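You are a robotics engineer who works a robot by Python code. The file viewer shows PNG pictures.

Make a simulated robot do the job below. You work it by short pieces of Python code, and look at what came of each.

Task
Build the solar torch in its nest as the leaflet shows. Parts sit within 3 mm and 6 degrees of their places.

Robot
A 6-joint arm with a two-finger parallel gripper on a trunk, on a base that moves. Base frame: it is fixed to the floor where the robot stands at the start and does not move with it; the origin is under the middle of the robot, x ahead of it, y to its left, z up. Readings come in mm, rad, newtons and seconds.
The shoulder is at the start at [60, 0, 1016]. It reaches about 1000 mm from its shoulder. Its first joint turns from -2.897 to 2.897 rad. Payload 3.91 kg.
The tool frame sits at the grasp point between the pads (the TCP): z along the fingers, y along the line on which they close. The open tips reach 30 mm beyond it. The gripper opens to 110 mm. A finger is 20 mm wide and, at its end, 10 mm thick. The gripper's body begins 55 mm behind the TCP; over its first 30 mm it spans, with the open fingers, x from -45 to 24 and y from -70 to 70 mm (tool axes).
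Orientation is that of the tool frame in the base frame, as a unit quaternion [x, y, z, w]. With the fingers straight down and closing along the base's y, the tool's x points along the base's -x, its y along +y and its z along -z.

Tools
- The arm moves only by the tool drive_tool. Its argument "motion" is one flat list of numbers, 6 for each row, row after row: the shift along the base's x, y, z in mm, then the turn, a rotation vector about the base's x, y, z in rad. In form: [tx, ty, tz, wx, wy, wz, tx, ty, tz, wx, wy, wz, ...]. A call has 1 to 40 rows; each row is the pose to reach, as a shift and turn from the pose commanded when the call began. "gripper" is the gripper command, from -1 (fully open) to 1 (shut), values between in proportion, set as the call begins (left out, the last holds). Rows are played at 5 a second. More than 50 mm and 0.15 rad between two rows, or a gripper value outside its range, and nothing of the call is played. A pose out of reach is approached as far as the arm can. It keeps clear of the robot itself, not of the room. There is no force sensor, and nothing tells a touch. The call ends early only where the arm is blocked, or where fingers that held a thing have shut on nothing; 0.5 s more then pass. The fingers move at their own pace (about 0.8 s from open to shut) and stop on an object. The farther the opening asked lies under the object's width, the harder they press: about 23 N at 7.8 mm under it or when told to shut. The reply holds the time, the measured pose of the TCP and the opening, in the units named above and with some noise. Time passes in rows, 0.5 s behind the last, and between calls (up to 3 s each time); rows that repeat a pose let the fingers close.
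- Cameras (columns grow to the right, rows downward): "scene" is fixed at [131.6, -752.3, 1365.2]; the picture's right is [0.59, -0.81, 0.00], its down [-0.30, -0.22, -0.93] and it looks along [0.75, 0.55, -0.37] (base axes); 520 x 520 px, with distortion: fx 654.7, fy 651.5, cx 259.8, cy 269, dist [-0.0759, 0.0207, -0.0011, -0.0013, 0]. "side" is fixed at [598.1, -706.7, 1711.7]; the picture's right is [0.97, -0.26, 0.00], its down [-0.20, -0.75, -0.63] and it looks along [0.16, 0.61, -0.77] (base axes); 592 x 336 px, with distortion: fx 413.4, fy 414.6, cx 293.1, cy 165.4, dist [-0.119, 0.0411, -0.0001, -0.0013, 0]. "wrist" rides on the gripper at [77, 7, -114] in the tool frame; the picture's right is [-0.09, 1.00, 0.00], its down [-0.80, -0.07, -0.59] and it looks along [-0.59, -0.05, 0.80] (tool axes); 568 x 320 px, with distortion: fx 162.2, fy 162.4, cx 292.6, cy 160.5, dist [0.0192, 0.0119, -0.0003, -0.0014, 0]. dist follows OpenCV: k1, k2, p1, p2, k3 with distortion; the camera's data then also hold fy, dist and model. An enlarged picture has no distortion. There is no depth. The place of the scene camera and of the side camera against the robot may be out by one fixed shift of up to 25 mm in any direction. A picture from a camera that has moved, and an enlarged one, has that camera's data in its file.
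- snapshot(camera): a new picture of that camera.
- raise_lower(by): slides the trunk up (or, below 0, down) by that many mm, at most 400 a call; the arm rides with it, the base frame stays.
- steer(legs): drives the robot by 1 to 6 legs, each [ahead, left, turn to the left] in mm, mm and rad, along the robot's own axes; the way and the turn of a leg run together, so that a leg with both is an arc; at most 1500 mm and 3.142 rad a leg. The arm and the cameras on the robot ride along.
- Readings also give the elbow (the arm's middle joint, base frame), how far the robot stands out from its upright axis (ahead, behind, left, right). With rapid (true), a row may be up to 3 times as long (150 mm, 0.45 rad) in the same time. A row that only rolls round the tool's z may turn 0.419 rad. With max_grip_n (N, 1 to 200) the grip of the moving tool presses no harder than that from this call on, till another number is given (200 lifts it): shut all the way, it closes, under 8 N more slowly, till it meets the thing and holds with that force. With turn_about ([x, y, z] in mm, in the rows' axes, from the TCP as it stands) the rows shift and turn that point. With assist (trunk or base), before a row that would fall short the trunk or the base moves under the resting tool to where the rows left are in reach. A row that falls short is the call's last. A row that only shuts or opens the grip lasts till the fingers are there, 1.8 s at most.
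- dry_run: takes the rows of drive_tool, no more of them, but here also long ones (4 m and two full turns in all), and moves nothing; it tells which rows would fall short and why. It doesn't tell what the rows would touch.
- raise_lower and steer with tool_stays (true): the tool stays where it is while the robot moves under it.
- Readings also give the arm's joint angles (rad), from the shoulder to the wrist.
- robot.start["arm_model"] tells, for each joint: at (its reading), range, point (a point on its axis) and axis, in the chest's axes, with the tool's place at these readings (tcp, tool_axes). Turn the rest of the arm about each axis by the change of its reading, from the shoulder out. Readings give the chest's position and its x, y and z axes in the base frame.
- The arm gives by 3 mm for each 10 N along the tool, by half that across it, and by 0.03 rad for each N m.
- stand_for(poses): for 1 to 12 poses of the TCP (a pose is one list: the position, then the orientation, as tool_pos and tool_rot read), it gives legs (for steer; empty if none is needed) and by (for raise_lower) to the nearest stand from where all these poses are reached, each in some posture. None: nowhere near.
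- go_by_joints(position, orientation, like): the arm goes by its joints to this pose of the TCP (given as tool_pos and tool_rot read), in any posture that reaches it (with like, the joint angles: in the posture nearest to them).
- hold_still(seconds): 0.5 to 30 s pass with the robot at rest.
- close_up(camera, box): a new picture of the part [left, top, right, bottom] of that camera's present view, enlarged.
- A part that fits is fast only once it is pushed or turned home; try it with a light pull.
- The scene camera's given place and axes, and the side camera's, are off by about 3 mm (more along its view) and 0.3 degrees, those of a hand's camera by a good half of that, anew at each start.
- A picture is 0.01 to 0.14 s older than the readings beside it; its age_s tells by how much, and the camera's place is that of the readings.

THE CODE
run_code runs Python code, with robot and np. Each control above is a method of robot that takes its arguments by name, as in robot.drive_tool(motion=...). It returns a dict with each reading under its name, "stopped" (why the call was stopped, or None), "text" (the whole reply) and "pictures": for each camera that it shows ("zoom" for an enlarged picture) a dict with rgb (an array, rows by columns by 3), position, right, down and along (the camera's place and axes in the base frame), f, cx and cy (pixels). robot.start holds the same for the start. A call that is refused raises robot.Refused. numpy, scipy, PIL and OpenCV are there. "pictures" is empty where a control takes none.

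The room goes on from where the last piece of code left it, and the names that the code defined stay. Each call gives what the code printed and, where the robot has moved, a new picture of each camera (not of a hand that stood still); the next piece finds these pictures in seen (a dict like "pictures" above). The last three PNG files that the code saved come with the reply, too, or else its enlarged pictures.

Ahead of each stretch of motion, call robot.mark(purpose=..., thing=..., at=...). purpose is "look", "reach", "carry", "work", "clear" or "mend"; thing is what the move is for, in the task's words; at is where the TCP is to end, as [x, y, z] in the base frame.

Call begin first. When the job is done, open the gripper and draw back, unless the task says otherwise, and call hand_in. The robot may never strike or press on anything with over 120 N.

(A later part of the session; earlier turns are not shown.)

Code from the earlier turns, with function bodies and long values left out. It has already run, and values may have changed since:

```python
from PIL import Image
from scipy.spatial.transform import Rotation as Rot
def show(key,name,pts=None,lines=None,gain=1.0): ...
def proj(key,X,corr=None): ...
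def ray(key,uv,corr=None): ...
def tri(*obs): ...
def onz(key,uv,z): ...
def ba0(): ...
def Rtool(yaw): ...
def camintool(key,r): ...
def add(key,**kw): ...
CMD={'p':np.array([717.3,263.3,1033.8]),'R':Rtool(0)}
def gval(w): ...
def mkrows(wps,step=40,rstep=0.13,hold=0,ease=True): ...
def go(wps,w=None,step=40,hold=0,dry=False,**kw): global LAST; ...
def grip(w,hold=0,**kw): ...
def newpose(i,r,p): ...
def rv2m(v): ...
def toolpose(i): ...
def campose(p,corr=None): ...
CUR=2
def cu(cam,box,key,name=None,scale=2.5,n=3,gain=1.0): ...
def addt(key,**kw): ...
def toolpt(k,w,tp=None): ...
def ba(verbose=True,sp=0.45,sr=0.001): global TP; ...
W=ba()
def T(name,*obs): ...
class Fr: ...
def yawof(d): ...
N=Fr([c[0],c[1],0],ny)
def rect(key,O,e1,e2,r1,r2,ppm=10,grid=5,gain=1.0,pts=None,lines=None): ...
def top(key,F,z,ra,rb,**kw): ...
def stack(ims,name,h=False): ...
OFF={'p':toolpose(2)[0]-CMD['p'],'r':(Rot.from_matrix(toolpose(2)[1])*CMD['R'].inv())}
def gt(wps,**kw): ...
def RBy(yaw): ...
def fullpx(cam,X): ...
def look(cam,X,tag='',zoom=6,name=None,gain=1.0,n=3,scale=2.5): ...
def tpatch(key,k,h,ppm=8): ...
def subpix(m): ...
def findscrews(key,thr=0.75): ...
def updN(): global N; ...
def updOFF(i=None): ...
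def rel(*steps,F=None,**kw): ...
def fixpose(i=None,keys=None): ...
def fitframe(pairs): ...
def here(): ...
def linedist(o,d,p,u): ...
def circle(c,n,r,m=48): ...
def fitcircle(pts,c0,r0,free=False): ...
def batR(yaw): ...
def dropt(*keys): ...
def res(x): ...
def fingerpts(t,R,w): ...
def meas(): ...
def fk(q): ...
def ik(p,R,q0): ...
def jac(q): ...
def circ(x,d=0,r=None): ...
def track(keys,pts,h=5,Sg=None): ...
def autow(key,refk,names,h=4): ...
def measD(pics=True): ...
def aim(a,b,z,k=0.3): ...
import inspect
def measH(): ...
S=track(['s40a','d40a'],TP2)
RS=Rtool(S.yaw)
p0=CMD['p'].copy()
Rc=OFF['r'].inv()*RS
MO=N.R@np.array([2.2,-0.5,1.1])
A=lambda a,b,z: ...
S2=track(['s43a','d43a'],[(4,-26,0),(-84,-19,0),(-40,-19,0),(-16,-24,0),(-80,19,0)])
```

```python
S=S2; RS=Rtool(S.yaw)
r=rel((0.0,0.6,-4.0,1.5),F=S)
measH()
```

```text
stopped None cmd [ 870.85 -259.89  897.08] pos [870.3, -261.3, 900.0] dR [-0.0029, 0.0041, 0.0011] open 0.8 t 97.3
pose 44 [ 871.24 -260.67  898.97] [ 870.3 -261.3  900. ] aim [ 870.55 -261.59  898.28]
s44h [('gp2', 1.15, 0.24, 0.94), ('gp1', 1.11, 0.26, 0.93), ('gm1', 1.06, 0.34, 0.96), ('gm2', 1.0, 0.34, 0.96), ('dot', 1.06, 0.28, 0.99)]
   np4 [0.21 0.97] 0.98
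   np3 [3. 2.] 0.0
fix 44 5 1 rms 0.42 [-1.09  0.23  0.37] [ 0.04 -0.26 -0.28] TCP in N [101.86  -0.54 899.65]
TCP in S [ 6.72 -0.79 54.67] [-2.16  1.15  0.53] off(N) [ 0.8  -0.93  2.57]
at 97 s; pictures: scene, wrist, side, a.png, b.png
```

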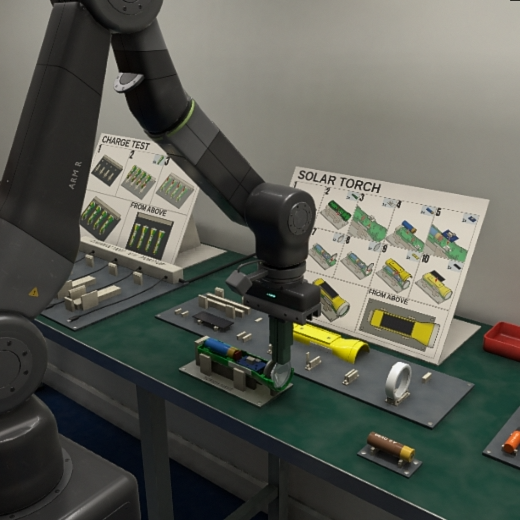

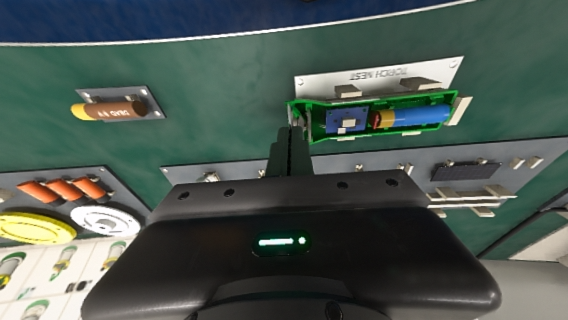

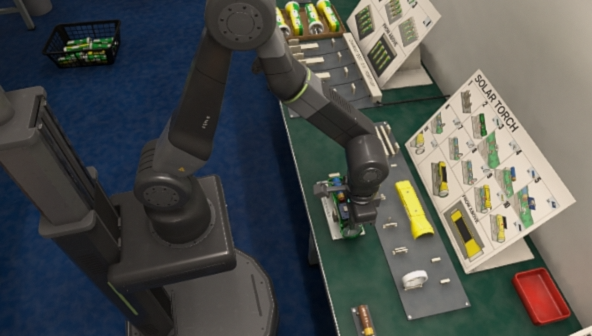

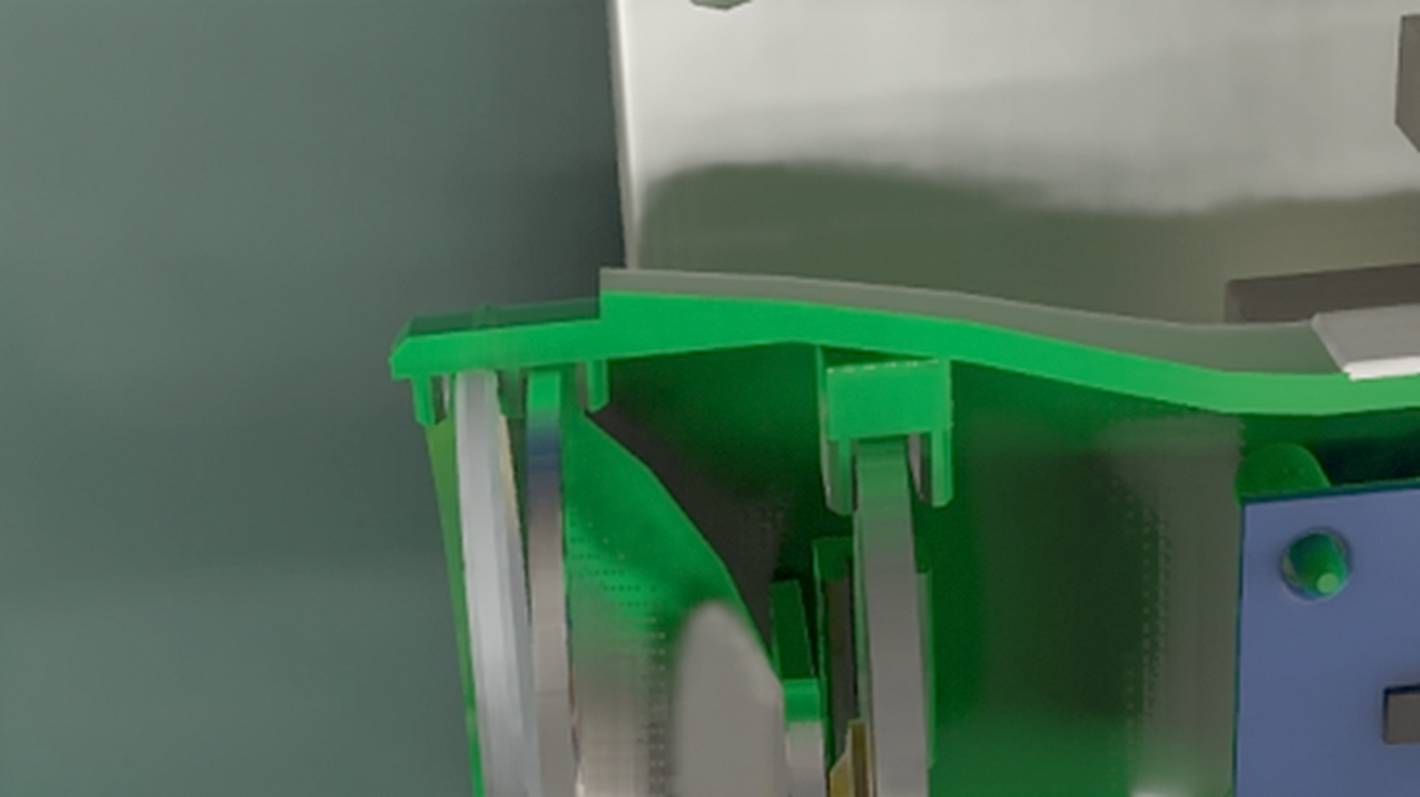

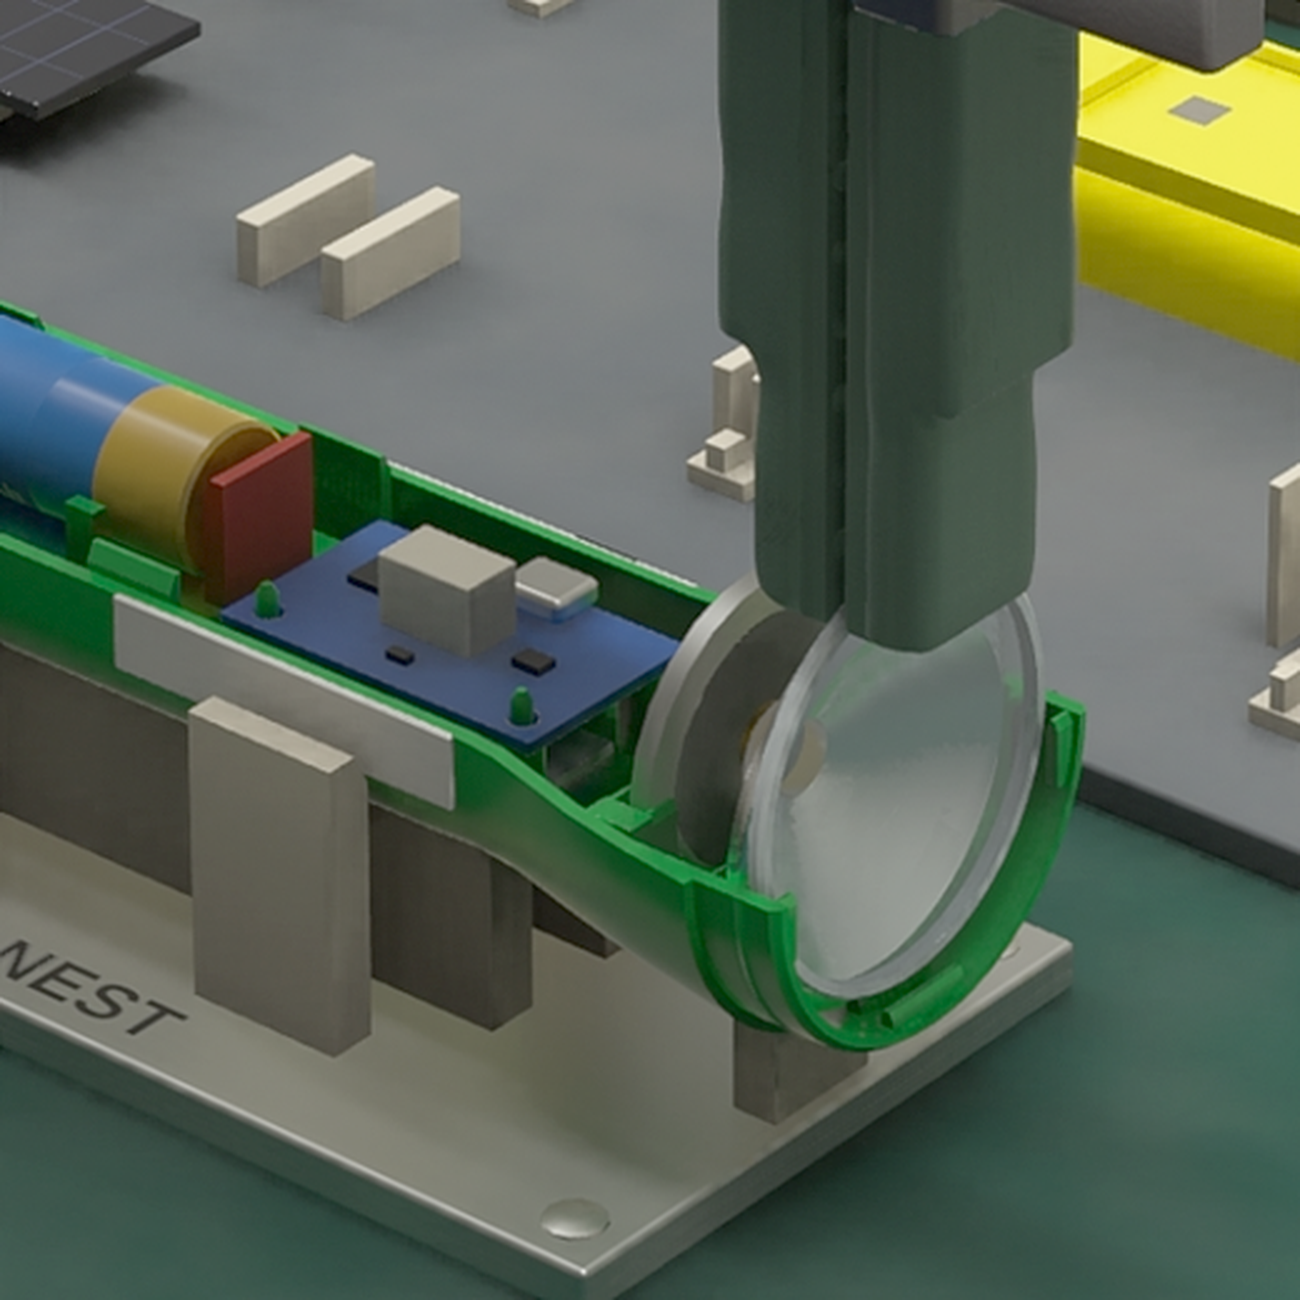

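```python
TP3=[(4,-26,0),(-84,-19,0),(-40,-19,0),(-16,-24,0),(-80,19,0)]
look('side',S.w(-25,0,5),'a',name='c.png',gain=1.6)
S=track(['s44a','d44a'],TP3)
print('TCP',S.l(toolpose(CUR)[0]))
pl=[('s44a',np.array(p,float)) for p in [(1041,690),(750,860),(838,995),(800,665)]]+[('w44_z',np.array(p,float)) for p in [(477,450),(485,600),(503,780)]]
x=fitcircle(pl,S.w(7.5,0,3.5),24.4,free=True); print(S.l(x[:3]))
n=N.R@np.array([1,x[4],x[5]])
L=[circle(x[:3],n,x[3],90)]+[[S.w(a,-7,-22.3),S.w(a,7,-22.3)] for a in (5.3,9.8)]
show('s44a','a.png',lines=L,gain=1.5); show('d44a','b.png',lines=L,gain=1.5)
im=Image.open('a.png').crop((680,560,1120,1100)).resize((880,1080),Image.LANCZOS); im.save('a.png')
```

```text
s44a (4, -26, 0) [0.4  0.72] 0.52
   s44a (-84, -19, 0) [0.25 0.22] 0.96
   s44a (-40, -19, 0) [0.29 0.4 ] 0.75
   s44a (-16, -24, 0) [0.23 0.62] 0.76
   s44a (-80, 19, 0) [0.07 0.29] 0.93
   d44a (4, -26, 0) [0.46 0.63] 0.75
   d44a (-84, -19, 0) [0.21 0.36] 0.95
   d44a (-40, -19, 0) [0.13 0.52] 0.83
   d44a (-16, -24, 0) [0.3  0.68] 0.93
   d44a (-80, 19, 0) [ 3.   -1.88] 0.0
frame in N [ 95.3    0.93 844.98] 0.2222177554665112 res 0.1653795092204291
TCP [ 6.55 -1.49 54.67]
circle [101.57   1.06 849.13] r 25.68 tilt [1.72 0.18] res 0.9
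[6.27 0.11 4.15]
at 97 s; pictures: c.png, b.png, a.png
```

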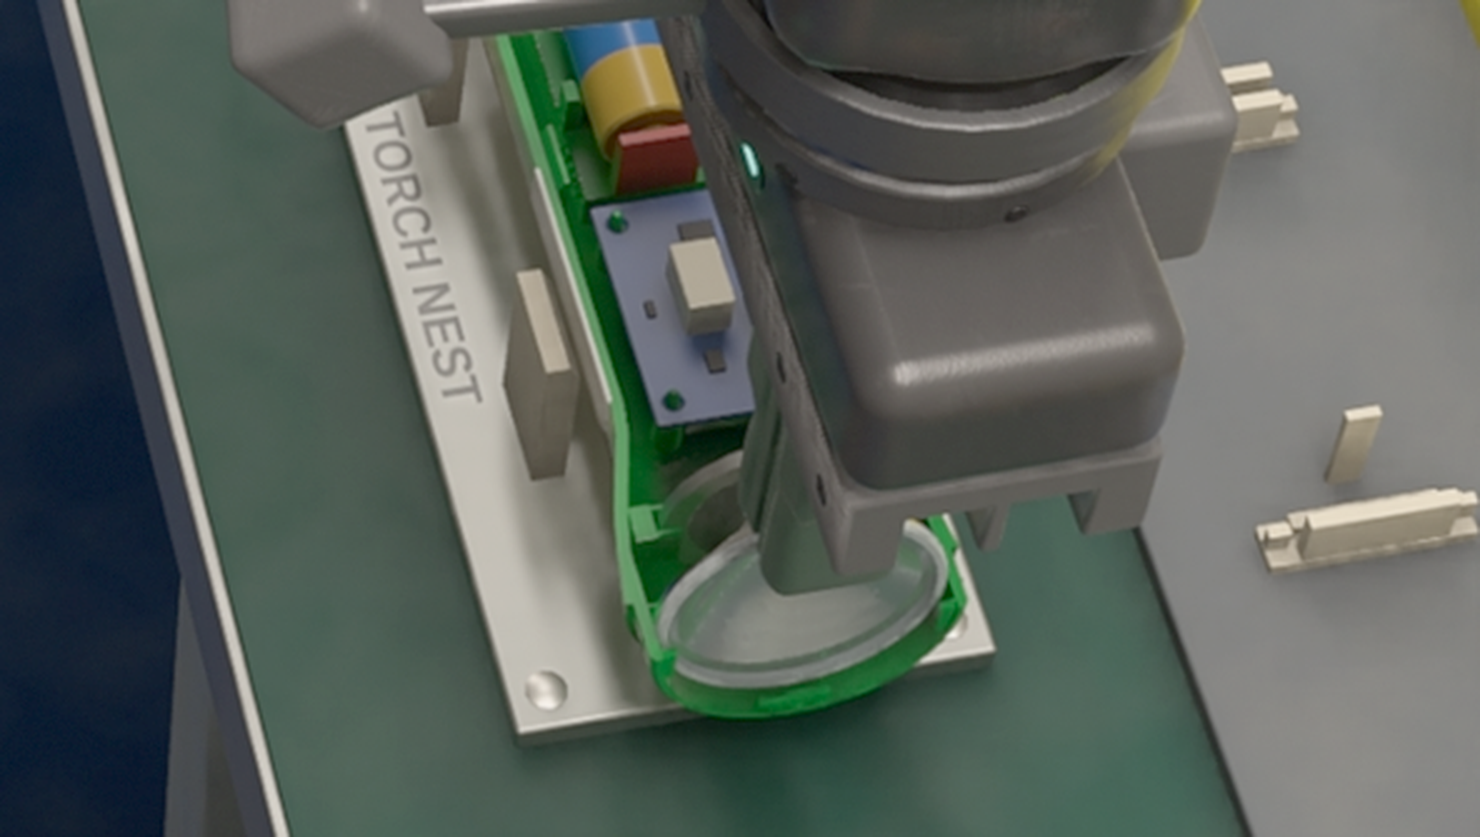

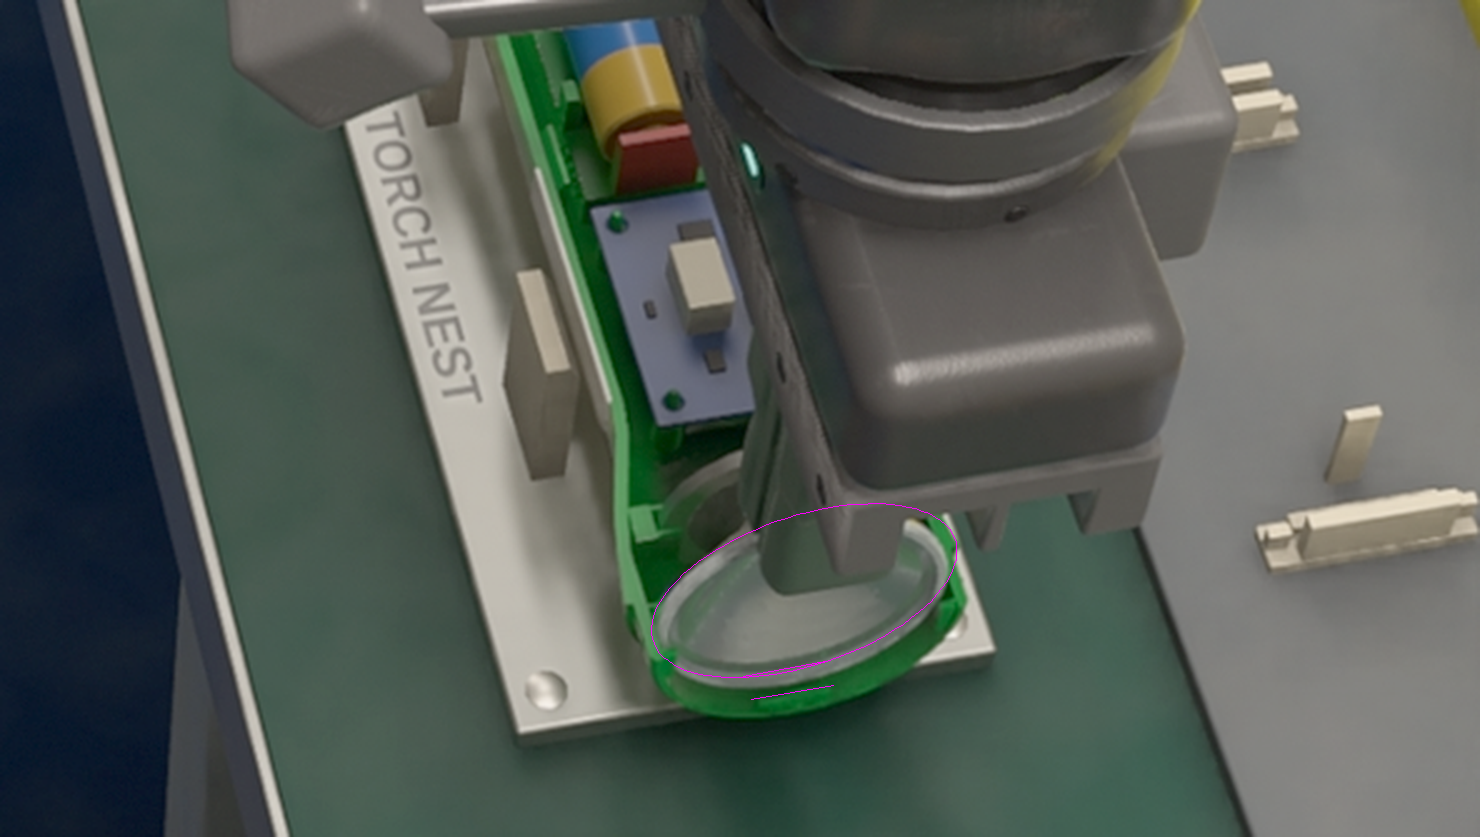

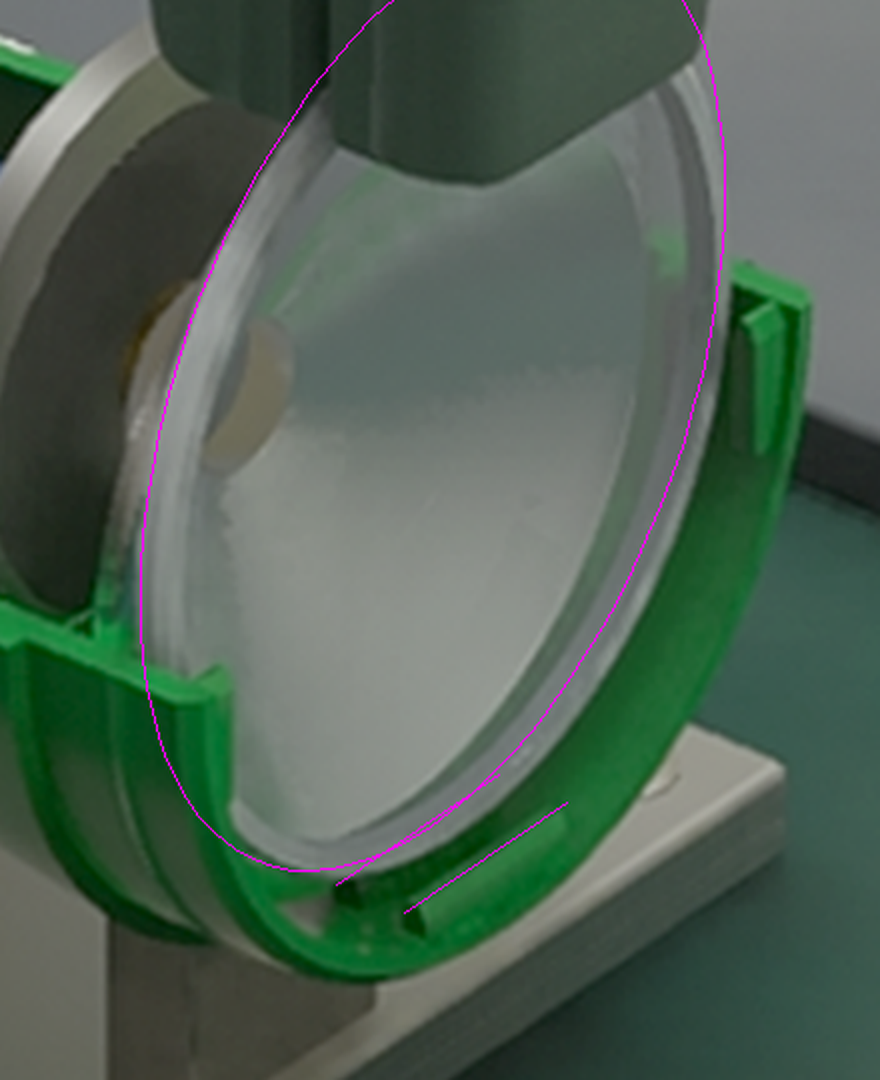

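```python
pl=[('s44a',np.array(p,float)) for p in [(1043,700),(978,899),(840,995),(754,860),(798,678)]]+[('d44a',np.array(p,float)) for p in [(760,685),(860,663),(920,627),(947,575),(660,630),(691,577)]]+[('w44_z',np.array(p,float)) for p in [(477,450),(485,600),(503,780)]]
x=fitcircle(pl,S.w(7.5,0,3.5),24.4,free=True); print(S.l(x[:3]))
n=N.R@np.array([1,x[4],x[5]])
C=np.array([S.l(q) for q in circle(x[:3],n,x[3],90)]); print(C[C[:,2].argmin()],C[C[:,2].argmax()])
```

```text
circle [102.88   0.27 848.53] r 24.22 tilt [-0.51  2.19] res 5.2
[ 7.57 -0.69  3.55]
[  8.49  -1.13 -20.67] [ 6.64 -1.11 27.77]
at 97 s; pictures: none, as the robot has not moved
```

```python
robot.mark(purpose='clear',thing='lens',at=S.w(7,0,55).tolist())
r=grip(13.5)
measH(); look('side',S.w(-25,0,5),'a',name='c.png',gain=1.6)
```

```text
stopped None cmd [ 870.85 -259.89  897.08] pos [870.2, -260.4, 899.3] dR [-0.0029, 0.0061, 0.0011] open 14.1 t 98.1
pose 45 [ 870.99 -259.61  898.33] [ 870.2 -260.4  899.3] aim [ 870.55 -261.59  898.28]
s45h [('gp2', 0.1, -0.66, 0.94), ('gp1', 0.07, -0.68, 0.92), ('gm1', -0.01, -0.65, 0.96), ('gm2', -0.05, -0.67, 0.95), ('dot', -0.0, -0.64, 1.0)]
   np4 [-0.02 -0.01] 0.98
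   np3 [3. 1.] 0.0
fix 45 5 1 rms 0.34 [-0.23 -0.16  0.8 ] [-0.05 -0.18  0.24] TCP in N [101.2    0.07 899.43]
TCP in S [ 5.9  -0.88 54.45] [-2.5   3.18 -0.13] off(N) [ 0.14 -0.31  2.35]
at 98 s; pictures: scene, wrist, side, a.png, b.png, c.png
```

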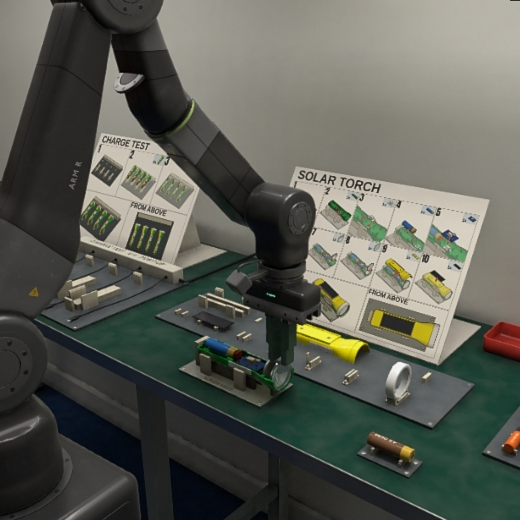

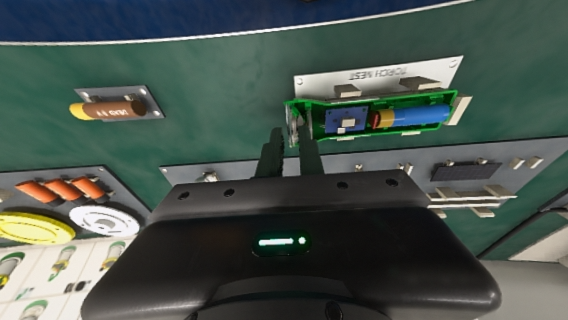

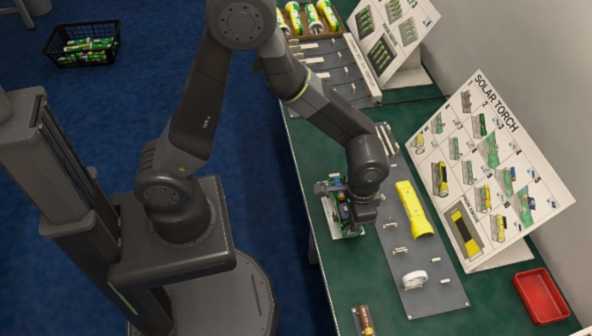

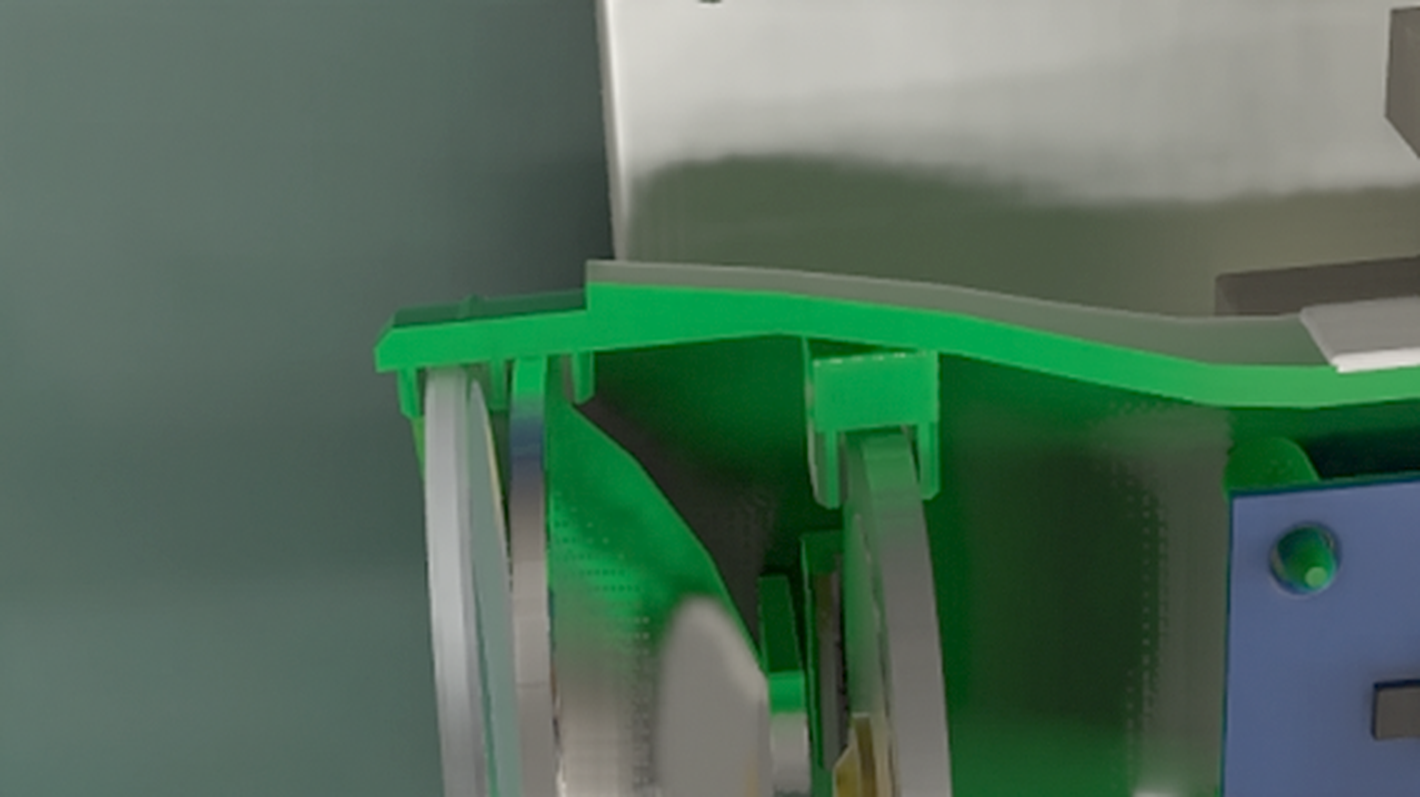

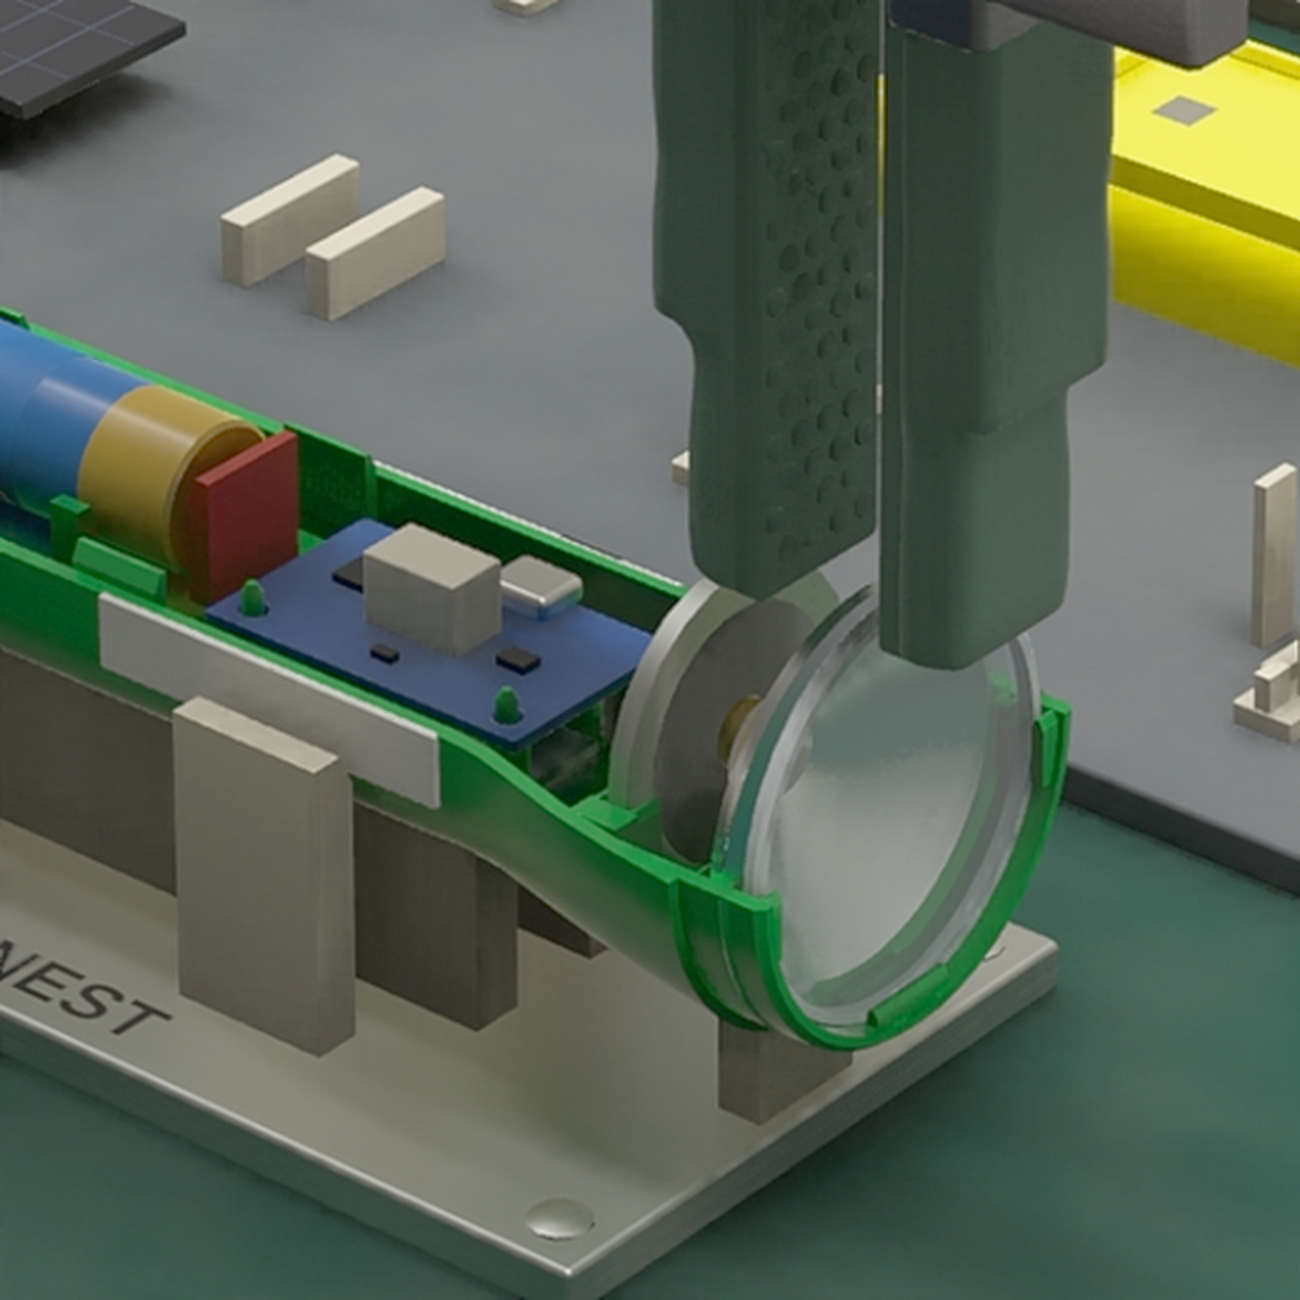

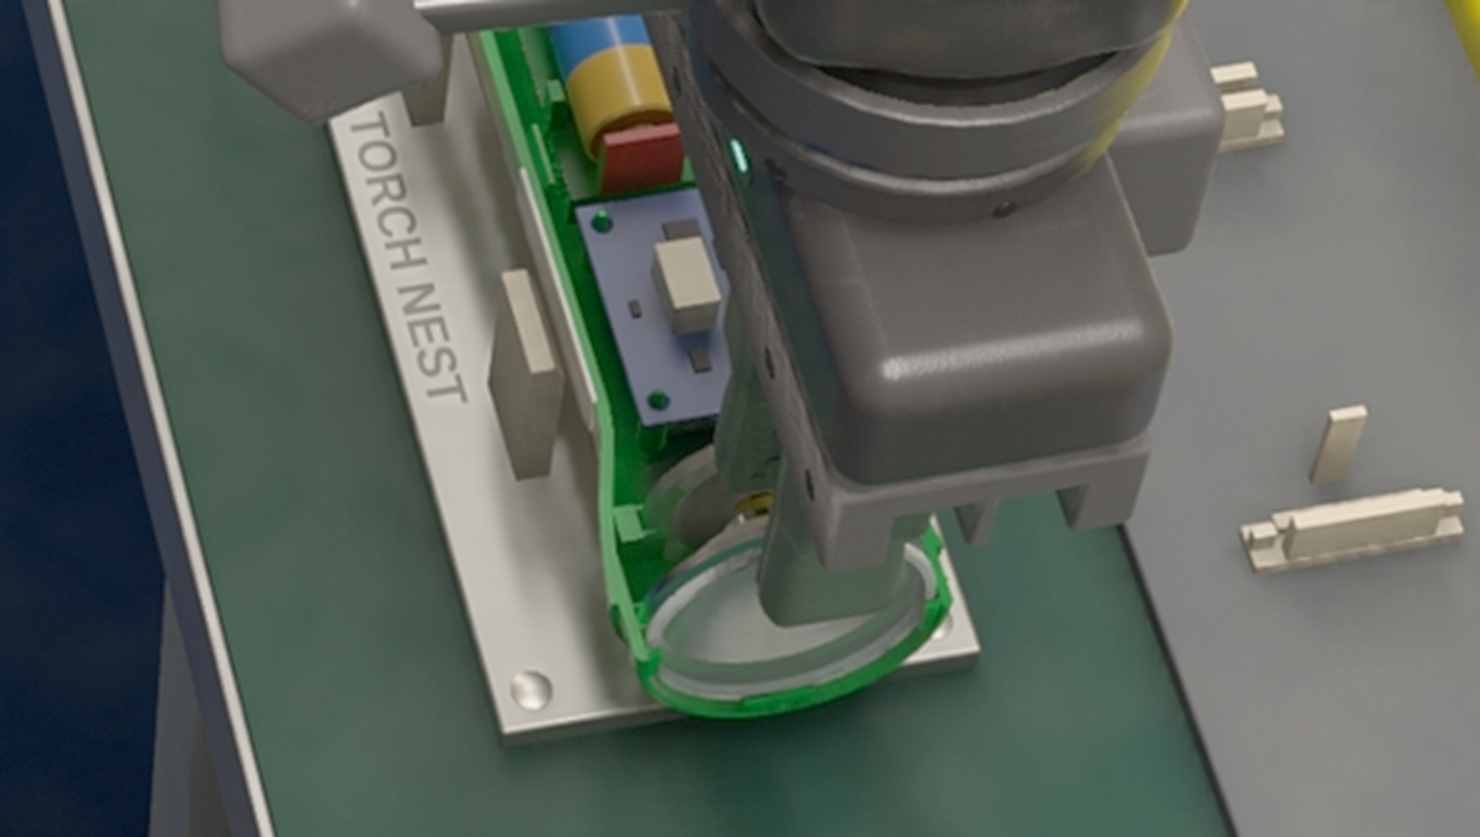

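```python
S=track(['s45a','d45a'],TP3)
Yc=(W['pad1']+W['pad2'])/2; print(N.l(W['pad1']),N.l(W['pad2']))
look('side',Yc+N.R@[-25,0,0],'y1',name='a.png',gain=1.0)
look('side',Yc+N.R@[55,0,0],'y2',name='b.png',gain=1.0)
show('w12_y','c.png')
```

```text
s45a (4, -26, 0) [-0.1   0.14] 0.53
   s45a (-84, -19, 0) [-0.05  0.09] 0.96
   s45a (-40, -19, 0) [-0.1   0.08] 0.76
   s45a (-16, -24, 0) [-0.03  0.14] 0.76
   s45a (-80, 19, 0) [-0.04  0.16] 0.92
   d45a (4, -26, 0) [0.12 0.03] 0.68
   d45a (-84, -19, 0) [0.03 0.14] 0.95
   d45a (-40, -19, 0) [-0.15  0.11] 0.86
   d45a (-16, -24, 0) [-0.09  0.13] 0.93
   d45a (-80, 19, 0) [ 3.   -1.25] 0.0
frame in N [ 95.24   1.04 844.98] 0.21270403327592266 res 0.0965406174276211
[  4.96 185.16 822.23] [ 65.   185.39 822.14]
at 98 s; pictures: a.png, b.png, c.png
```

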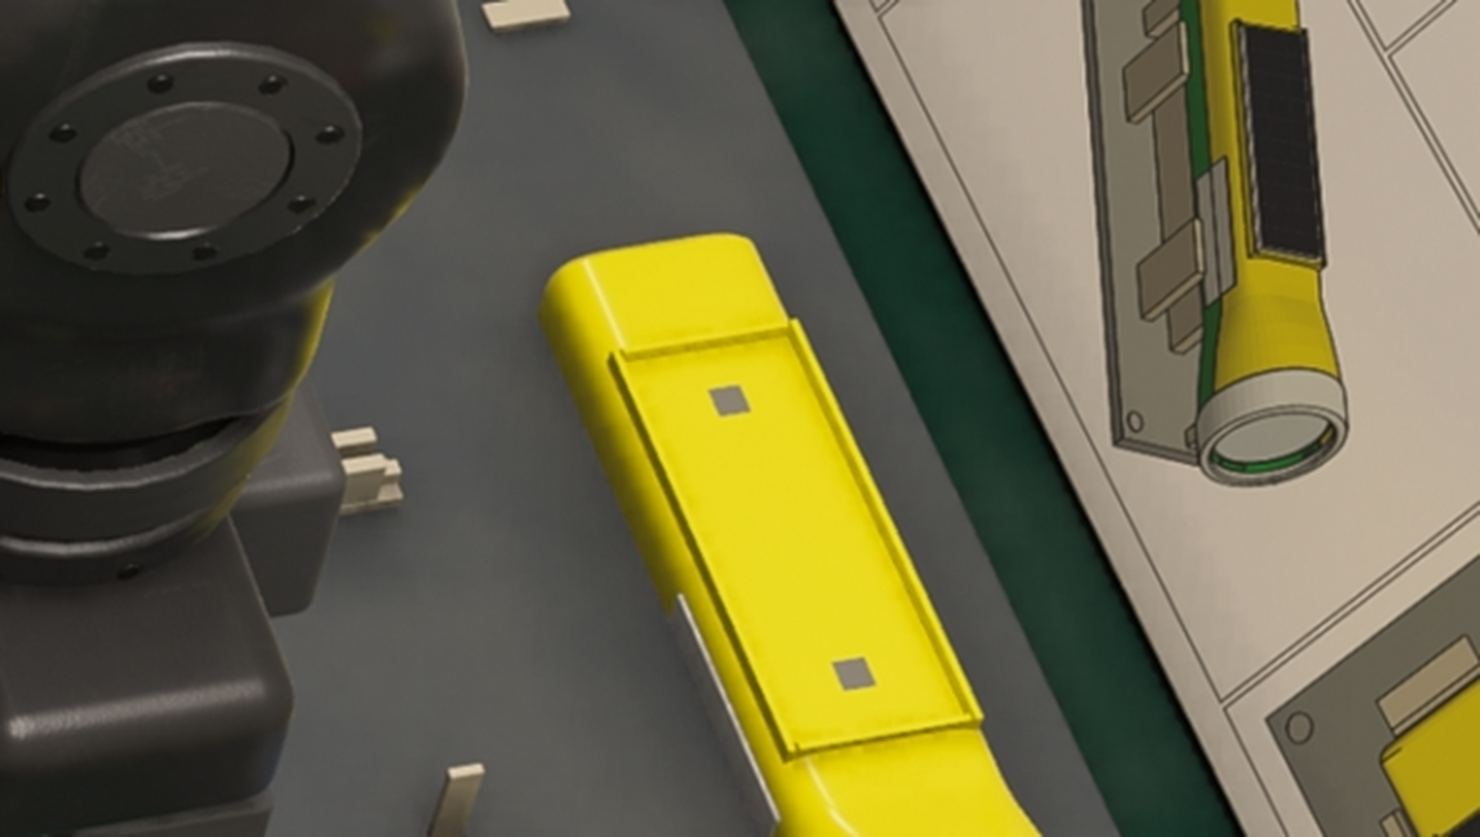

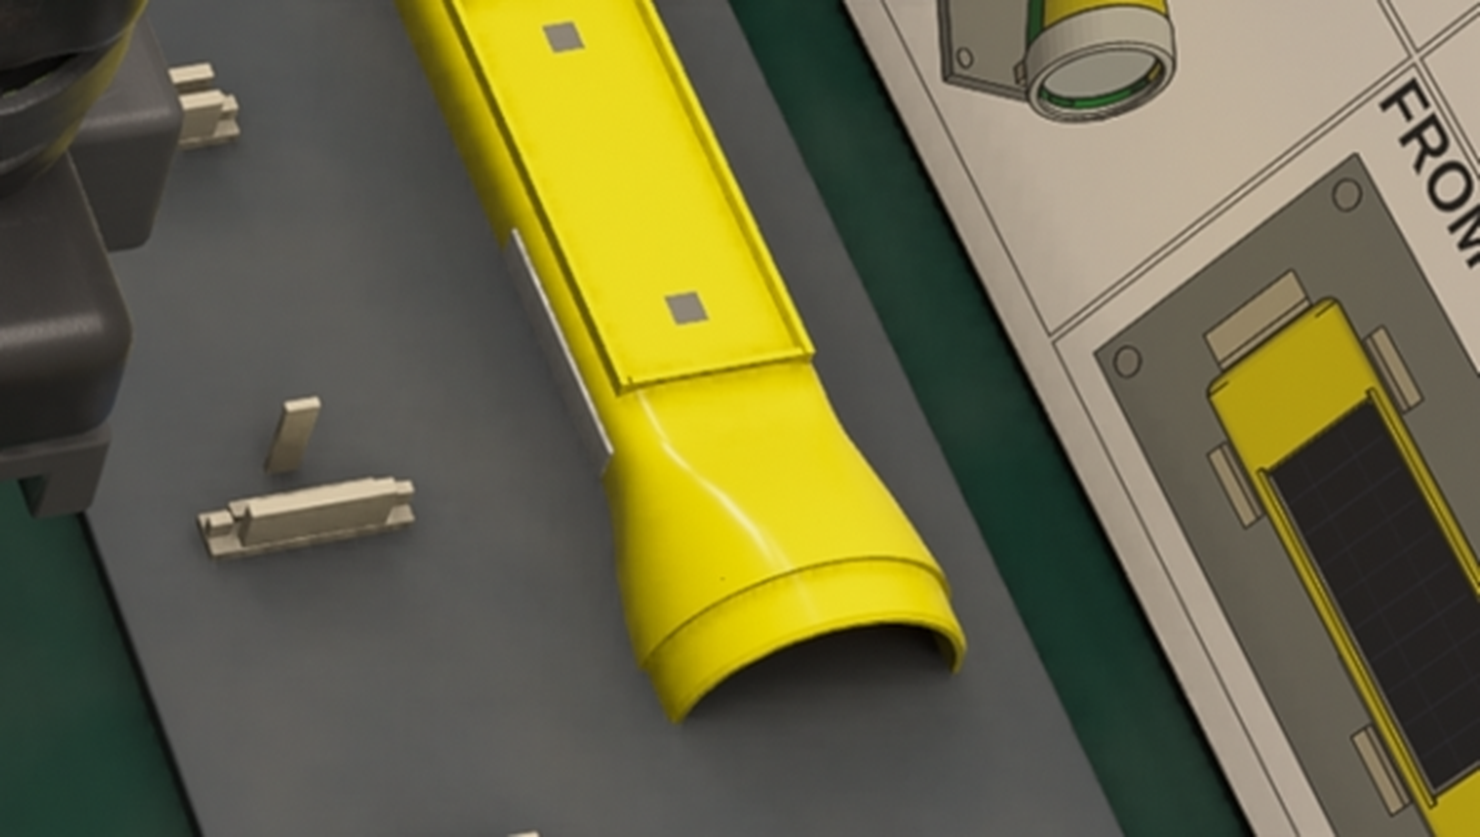

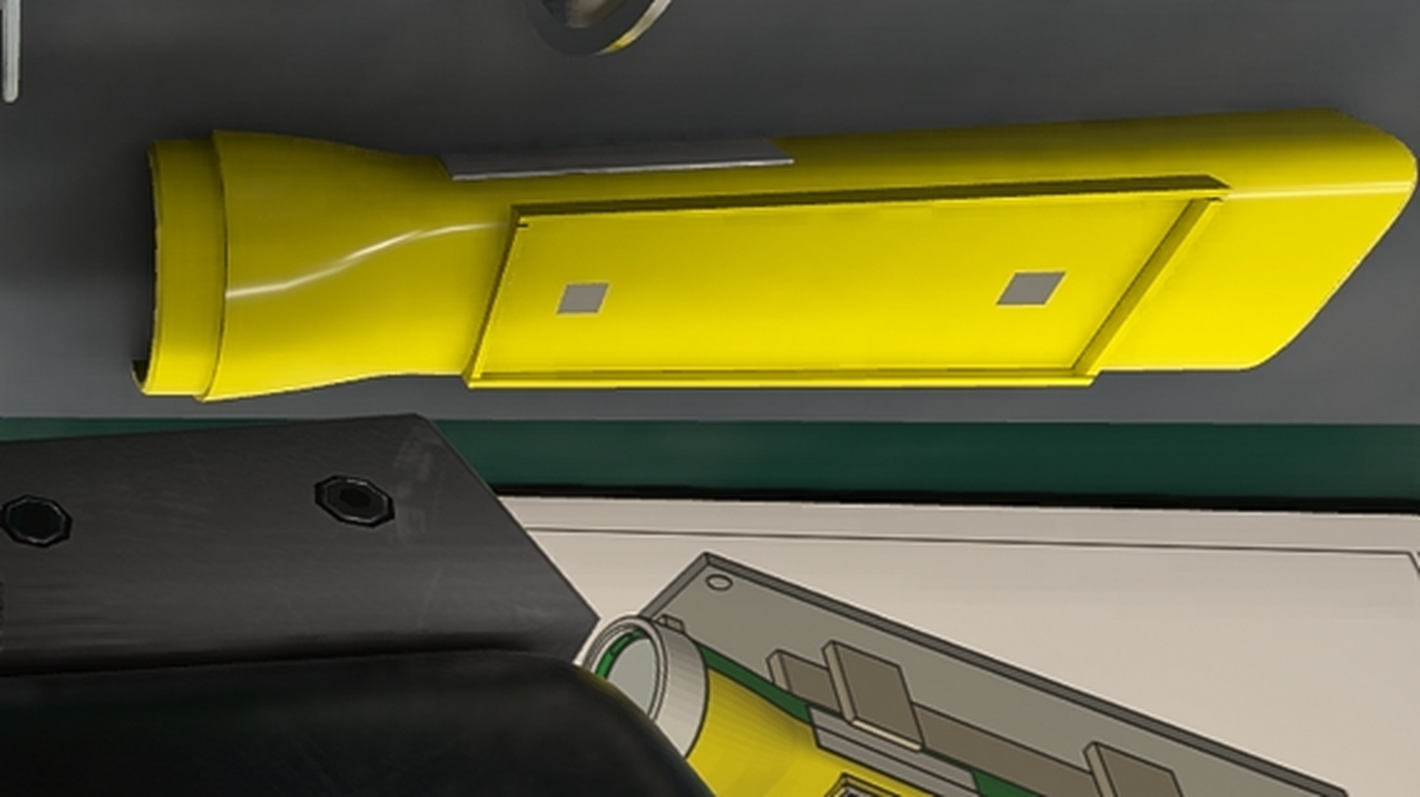

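```python
Yo={'ypad1':[('s35r',(472,437)),('d45y1',(729,400)),('w12_y',(1031,288))],
'ypad2':[('s35r',(873,578)),('d45y1',(854,674)),('w12_y',(582,298))],
'yrn':[('s35r',(297,442)),('d45y1',(612,352)),('w12_y',(1231,187))],
'yrf':[('s35r',(470,344)),('d45y1',(799,319)),('w12_y',(1091,384))],
'yfn':[('s35r',(887,653)),('d45y1',(790,752)),('w12_y',(516,215))],
'yff':[('s35r',(1053,545)),('d45y1',(984,718)),('w12_y',(469,387))],
'ygf':[('s39l',(358,439)),('d45y2',(611,453)),('w12_y',(452,177))],
'ygr':[('s39l',(30,320)),('d45y2',(513,231)),('w12_y',(793,159))],
'ycs':[('d45y2',(642,664)),('w12_y',(214,130))],
'ycf':[('s39l',(908,488)),('d45y2',(958,673))],
'ycn':[('s39l',(685,650)),('d45y2',(679,724))]}
for k,o in Yo.items():
    X,e=tri(*[(a,np.array(b,float)) for a,b in o]); W[k]=X; print(k,N.l(X),e)
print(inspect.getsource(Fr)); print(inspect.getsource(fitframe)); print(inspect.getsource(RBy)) ; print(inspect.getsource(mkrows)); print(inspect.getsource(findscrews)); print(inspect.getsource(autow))
```

```text
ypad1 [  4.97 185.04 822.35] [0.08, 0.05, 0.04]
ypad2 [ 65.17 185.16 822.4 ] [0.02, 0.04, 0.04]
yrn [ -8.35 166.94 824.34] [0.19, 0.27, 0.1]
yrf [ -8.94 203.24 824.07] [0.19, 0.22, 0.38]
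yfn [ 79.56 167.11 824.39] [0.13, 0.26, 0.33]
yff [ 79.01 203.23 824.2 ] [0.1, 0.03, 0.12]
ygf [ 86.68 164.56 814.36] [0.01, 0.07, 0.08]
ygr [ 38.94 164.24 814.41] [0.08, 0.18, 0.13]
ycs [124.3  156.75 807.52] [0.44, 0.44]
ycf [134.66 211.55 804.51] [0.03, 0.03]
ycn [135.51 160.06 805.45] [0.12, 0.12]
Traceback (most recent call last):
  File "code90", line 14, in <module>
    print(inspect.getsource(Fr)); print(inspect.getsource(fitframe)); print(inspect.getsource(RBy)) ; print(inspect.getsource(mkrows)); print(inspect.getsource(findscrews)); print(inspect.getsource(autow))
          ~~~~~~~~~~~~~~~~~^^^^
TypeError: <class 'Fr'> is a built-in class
at 98 s; pictures: none, as the robot has not moved
```

```python
z0=S.o[2]
for nm,k,uv in [('gpad front','s45a',(437,738)),('gpad rear','s45a',(100,596)),('gpad front','w45_z',(1336,361)),('step','w45_z',(589,283)),('step','s45a',(672,879)),('tip','w45_z',(376,360)),('gpad front','w39_o',(919,270)),('gpad rear','d45a',(520,170)),('gpad front','d45a',(591,402))]:
    print(nm,k,S.l(onz(k,np.array(uv,float),z0)))
zt=805.3
for nm,k,uv in [('step','w12_y',(214,130)),('step','d45y2',(642,666)),('step','w41_a',(1060,672)),('step','w40_a',(1067,658)),('tip','w41_a',(968,692)),('tip','w12_y',(150,146)),('gpad front bot','w41_a',(1378,702)),('gpad front bot','w12_y',(439,156)),('gpad rear bot','w12_y',(768,138)),('gpad front bot','s39l',(356,503)),('gpad rear bot','s39l',(28,382)),('tail','s35r',(142,530))]:
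    print(nm,k,N.l(onz(k,np.array(uv,float),zt)))
```

```text
gpad front s45a [-37.09 -20.95   0.  ]
gpad rear s45a [-84.95 -21.09   0.  ]
gpad front w45_z [-37.37 -20.83   0.  ]
step w45_z [  0.38 -28.29   0.  ]
step s45a [  0.01 -27.3    0.  ]
tip w45_z [ 11.59 -25.48   0.  ]
gpad front w39_o [-36.9  -21.57   0.  ]
gpad rear d45a [-84.53 -20.82   0.  ]
gpad front d45a [-37.18 -21.04   0.  ]
step w12_y [123.95 157.32 805.3 ]
step d45y2 [123.43 158.03 805.3 ]
step w41_a [124.06 158.19 805.3 ]
step w40_a [124.   158.11 805.3 ]
tip w41_a [134.98 160.01 805.3 ]
tip w12_y [134.84 159.8  805.3 ]
gpad front bot w41_a [ 86.   165.92 805.3 ]
gpad front bot w12_y [ 85.94 165.11 805.3 ]
gpad rear bot w12_y [ 37.63 165.   805.3 ]
gpad front bot s39l [ 86.33 165.23 805.3 ]
gpad rear bot s39l [ 38.2  165.08 805.3 ]
tail s35r [-31.55 165.19 805.3 ]
at 98 s; pictures: none, as the robot has not moved
```

```python
Y0=Fr(N.w(123.65,185.17,805.3),N.yaw+np.radians(0.08))
YL={k:Y0.l(W[k]) for k in Yo}; print(YL)
gp=Y0.w(-97,0,31.8)
robot.mark(purpose='reach',thing='yellow top shell',at=gp.tolist())
p0=CMD['p'].copy(); Rg=RBy(Y0.yaw); tg=gp-N.R@np.array([1.2,0.1,2.3]); Rs=CMD['R']
sl=lambda f: Rot.from_rotvec(f*(Rg*Rs.inv()).as_rotvec())*Rs
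wps=[(p0+[0,0,12],None,10),(p0+[0,0,16]+N.R@[-10,25,0],sl(0.12),22),(tg+[0,0,52]+N.R@[7,-18,0],sl(0.86),26),(tg+[0,0,30],Rg,20),(tg,Rg,10)]
go(wps,dry=True)
r=go(wps,w=58)
meas()
cu('wrist',[200,10,400,123],'w%d_a'%CUR,'a.png',gain=1.1)
look('scene',Y0.w(-80,0,15),'y',name='b.png',gain=1.2); look('side',Y0.w(-60,0,15),'y')
look('scene',S.w(-25,0,5),'a',name='c.png',gain=1.6); look('side',S.w(-25,0,5),'a')
t,R=toolpose(CUR); print('TCP in Y0',Y0.l(t),(Rot.from_matrix(R)*Rg.inv()).as_rotvec()*1000,N.R.T@(t-CMD['p']))
```

```text
{'ypad1': array([-118.68,    0.04,   17.05]), 'ypad2': array([-58.48,   0.07,  17.1 ]), 'yrn': array([-132.03,  -18.05,   19.04]), 'yrf': array([-132.57,   18.25,   18.77]), 'yfn': array([-44.12, -18.  ,  19.09]), 'yff': array([-44.62,  18.12,  18.9 ]), 'ygf': array([-37.  , -20.56,   9.06]), 'ygr': array([-84.74, -20.81,   9.11]), 'ycs': array([  0.61, -28.42,   2.22]), 'ycf': array([11.04, 26.37, -0.79]), 'ycn': array([ 11.83, -25.13,   0.15])}
20 every row is in reach
stopped None cmd [1059.9  -196.37  834.8 ] pos [1060.0, -196.9, 836.6] dR [0.0028, -0.0001, -0.0046] open 58.5 t 102.4
pose 46 [1059.99 -197.19  836.09] [1060.  -196.9  836.6] aim [1059.6  -198.07  836.  ]
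s46h [('gp2', 0.21, -0.21, 0.94), ('gp1', 0.15, -0.15, 0.97), ('gm1', 0.1, -0.11, 0.97), ('gm2', 0.06, -0.07, 0.95), ('dot', 0.17, -0.19, 0.99)]
d46h [('gp2', 0.75, -0.91, 0.94), ('gp1', 0.76, -0.88, 0.97), ('gm2', 0.82, -0.83, 0.91), ('dot', 0.57, -0.55, 0.98)]
fix 46 9 0 rms 0.98 [-0.43 -0.01  0.31] [ 0.04  0.35 -0.48] TCP in N [ 26.22 184.65 836.55]
TCP in Y0 [-97.43  -0.39  31.25] [ 3.2  -0.47 -3.68] [ 0.77 -0.29  1.75]
at 102 s; pictures: scene, wrist, side, a.png, b.png, c.png
```

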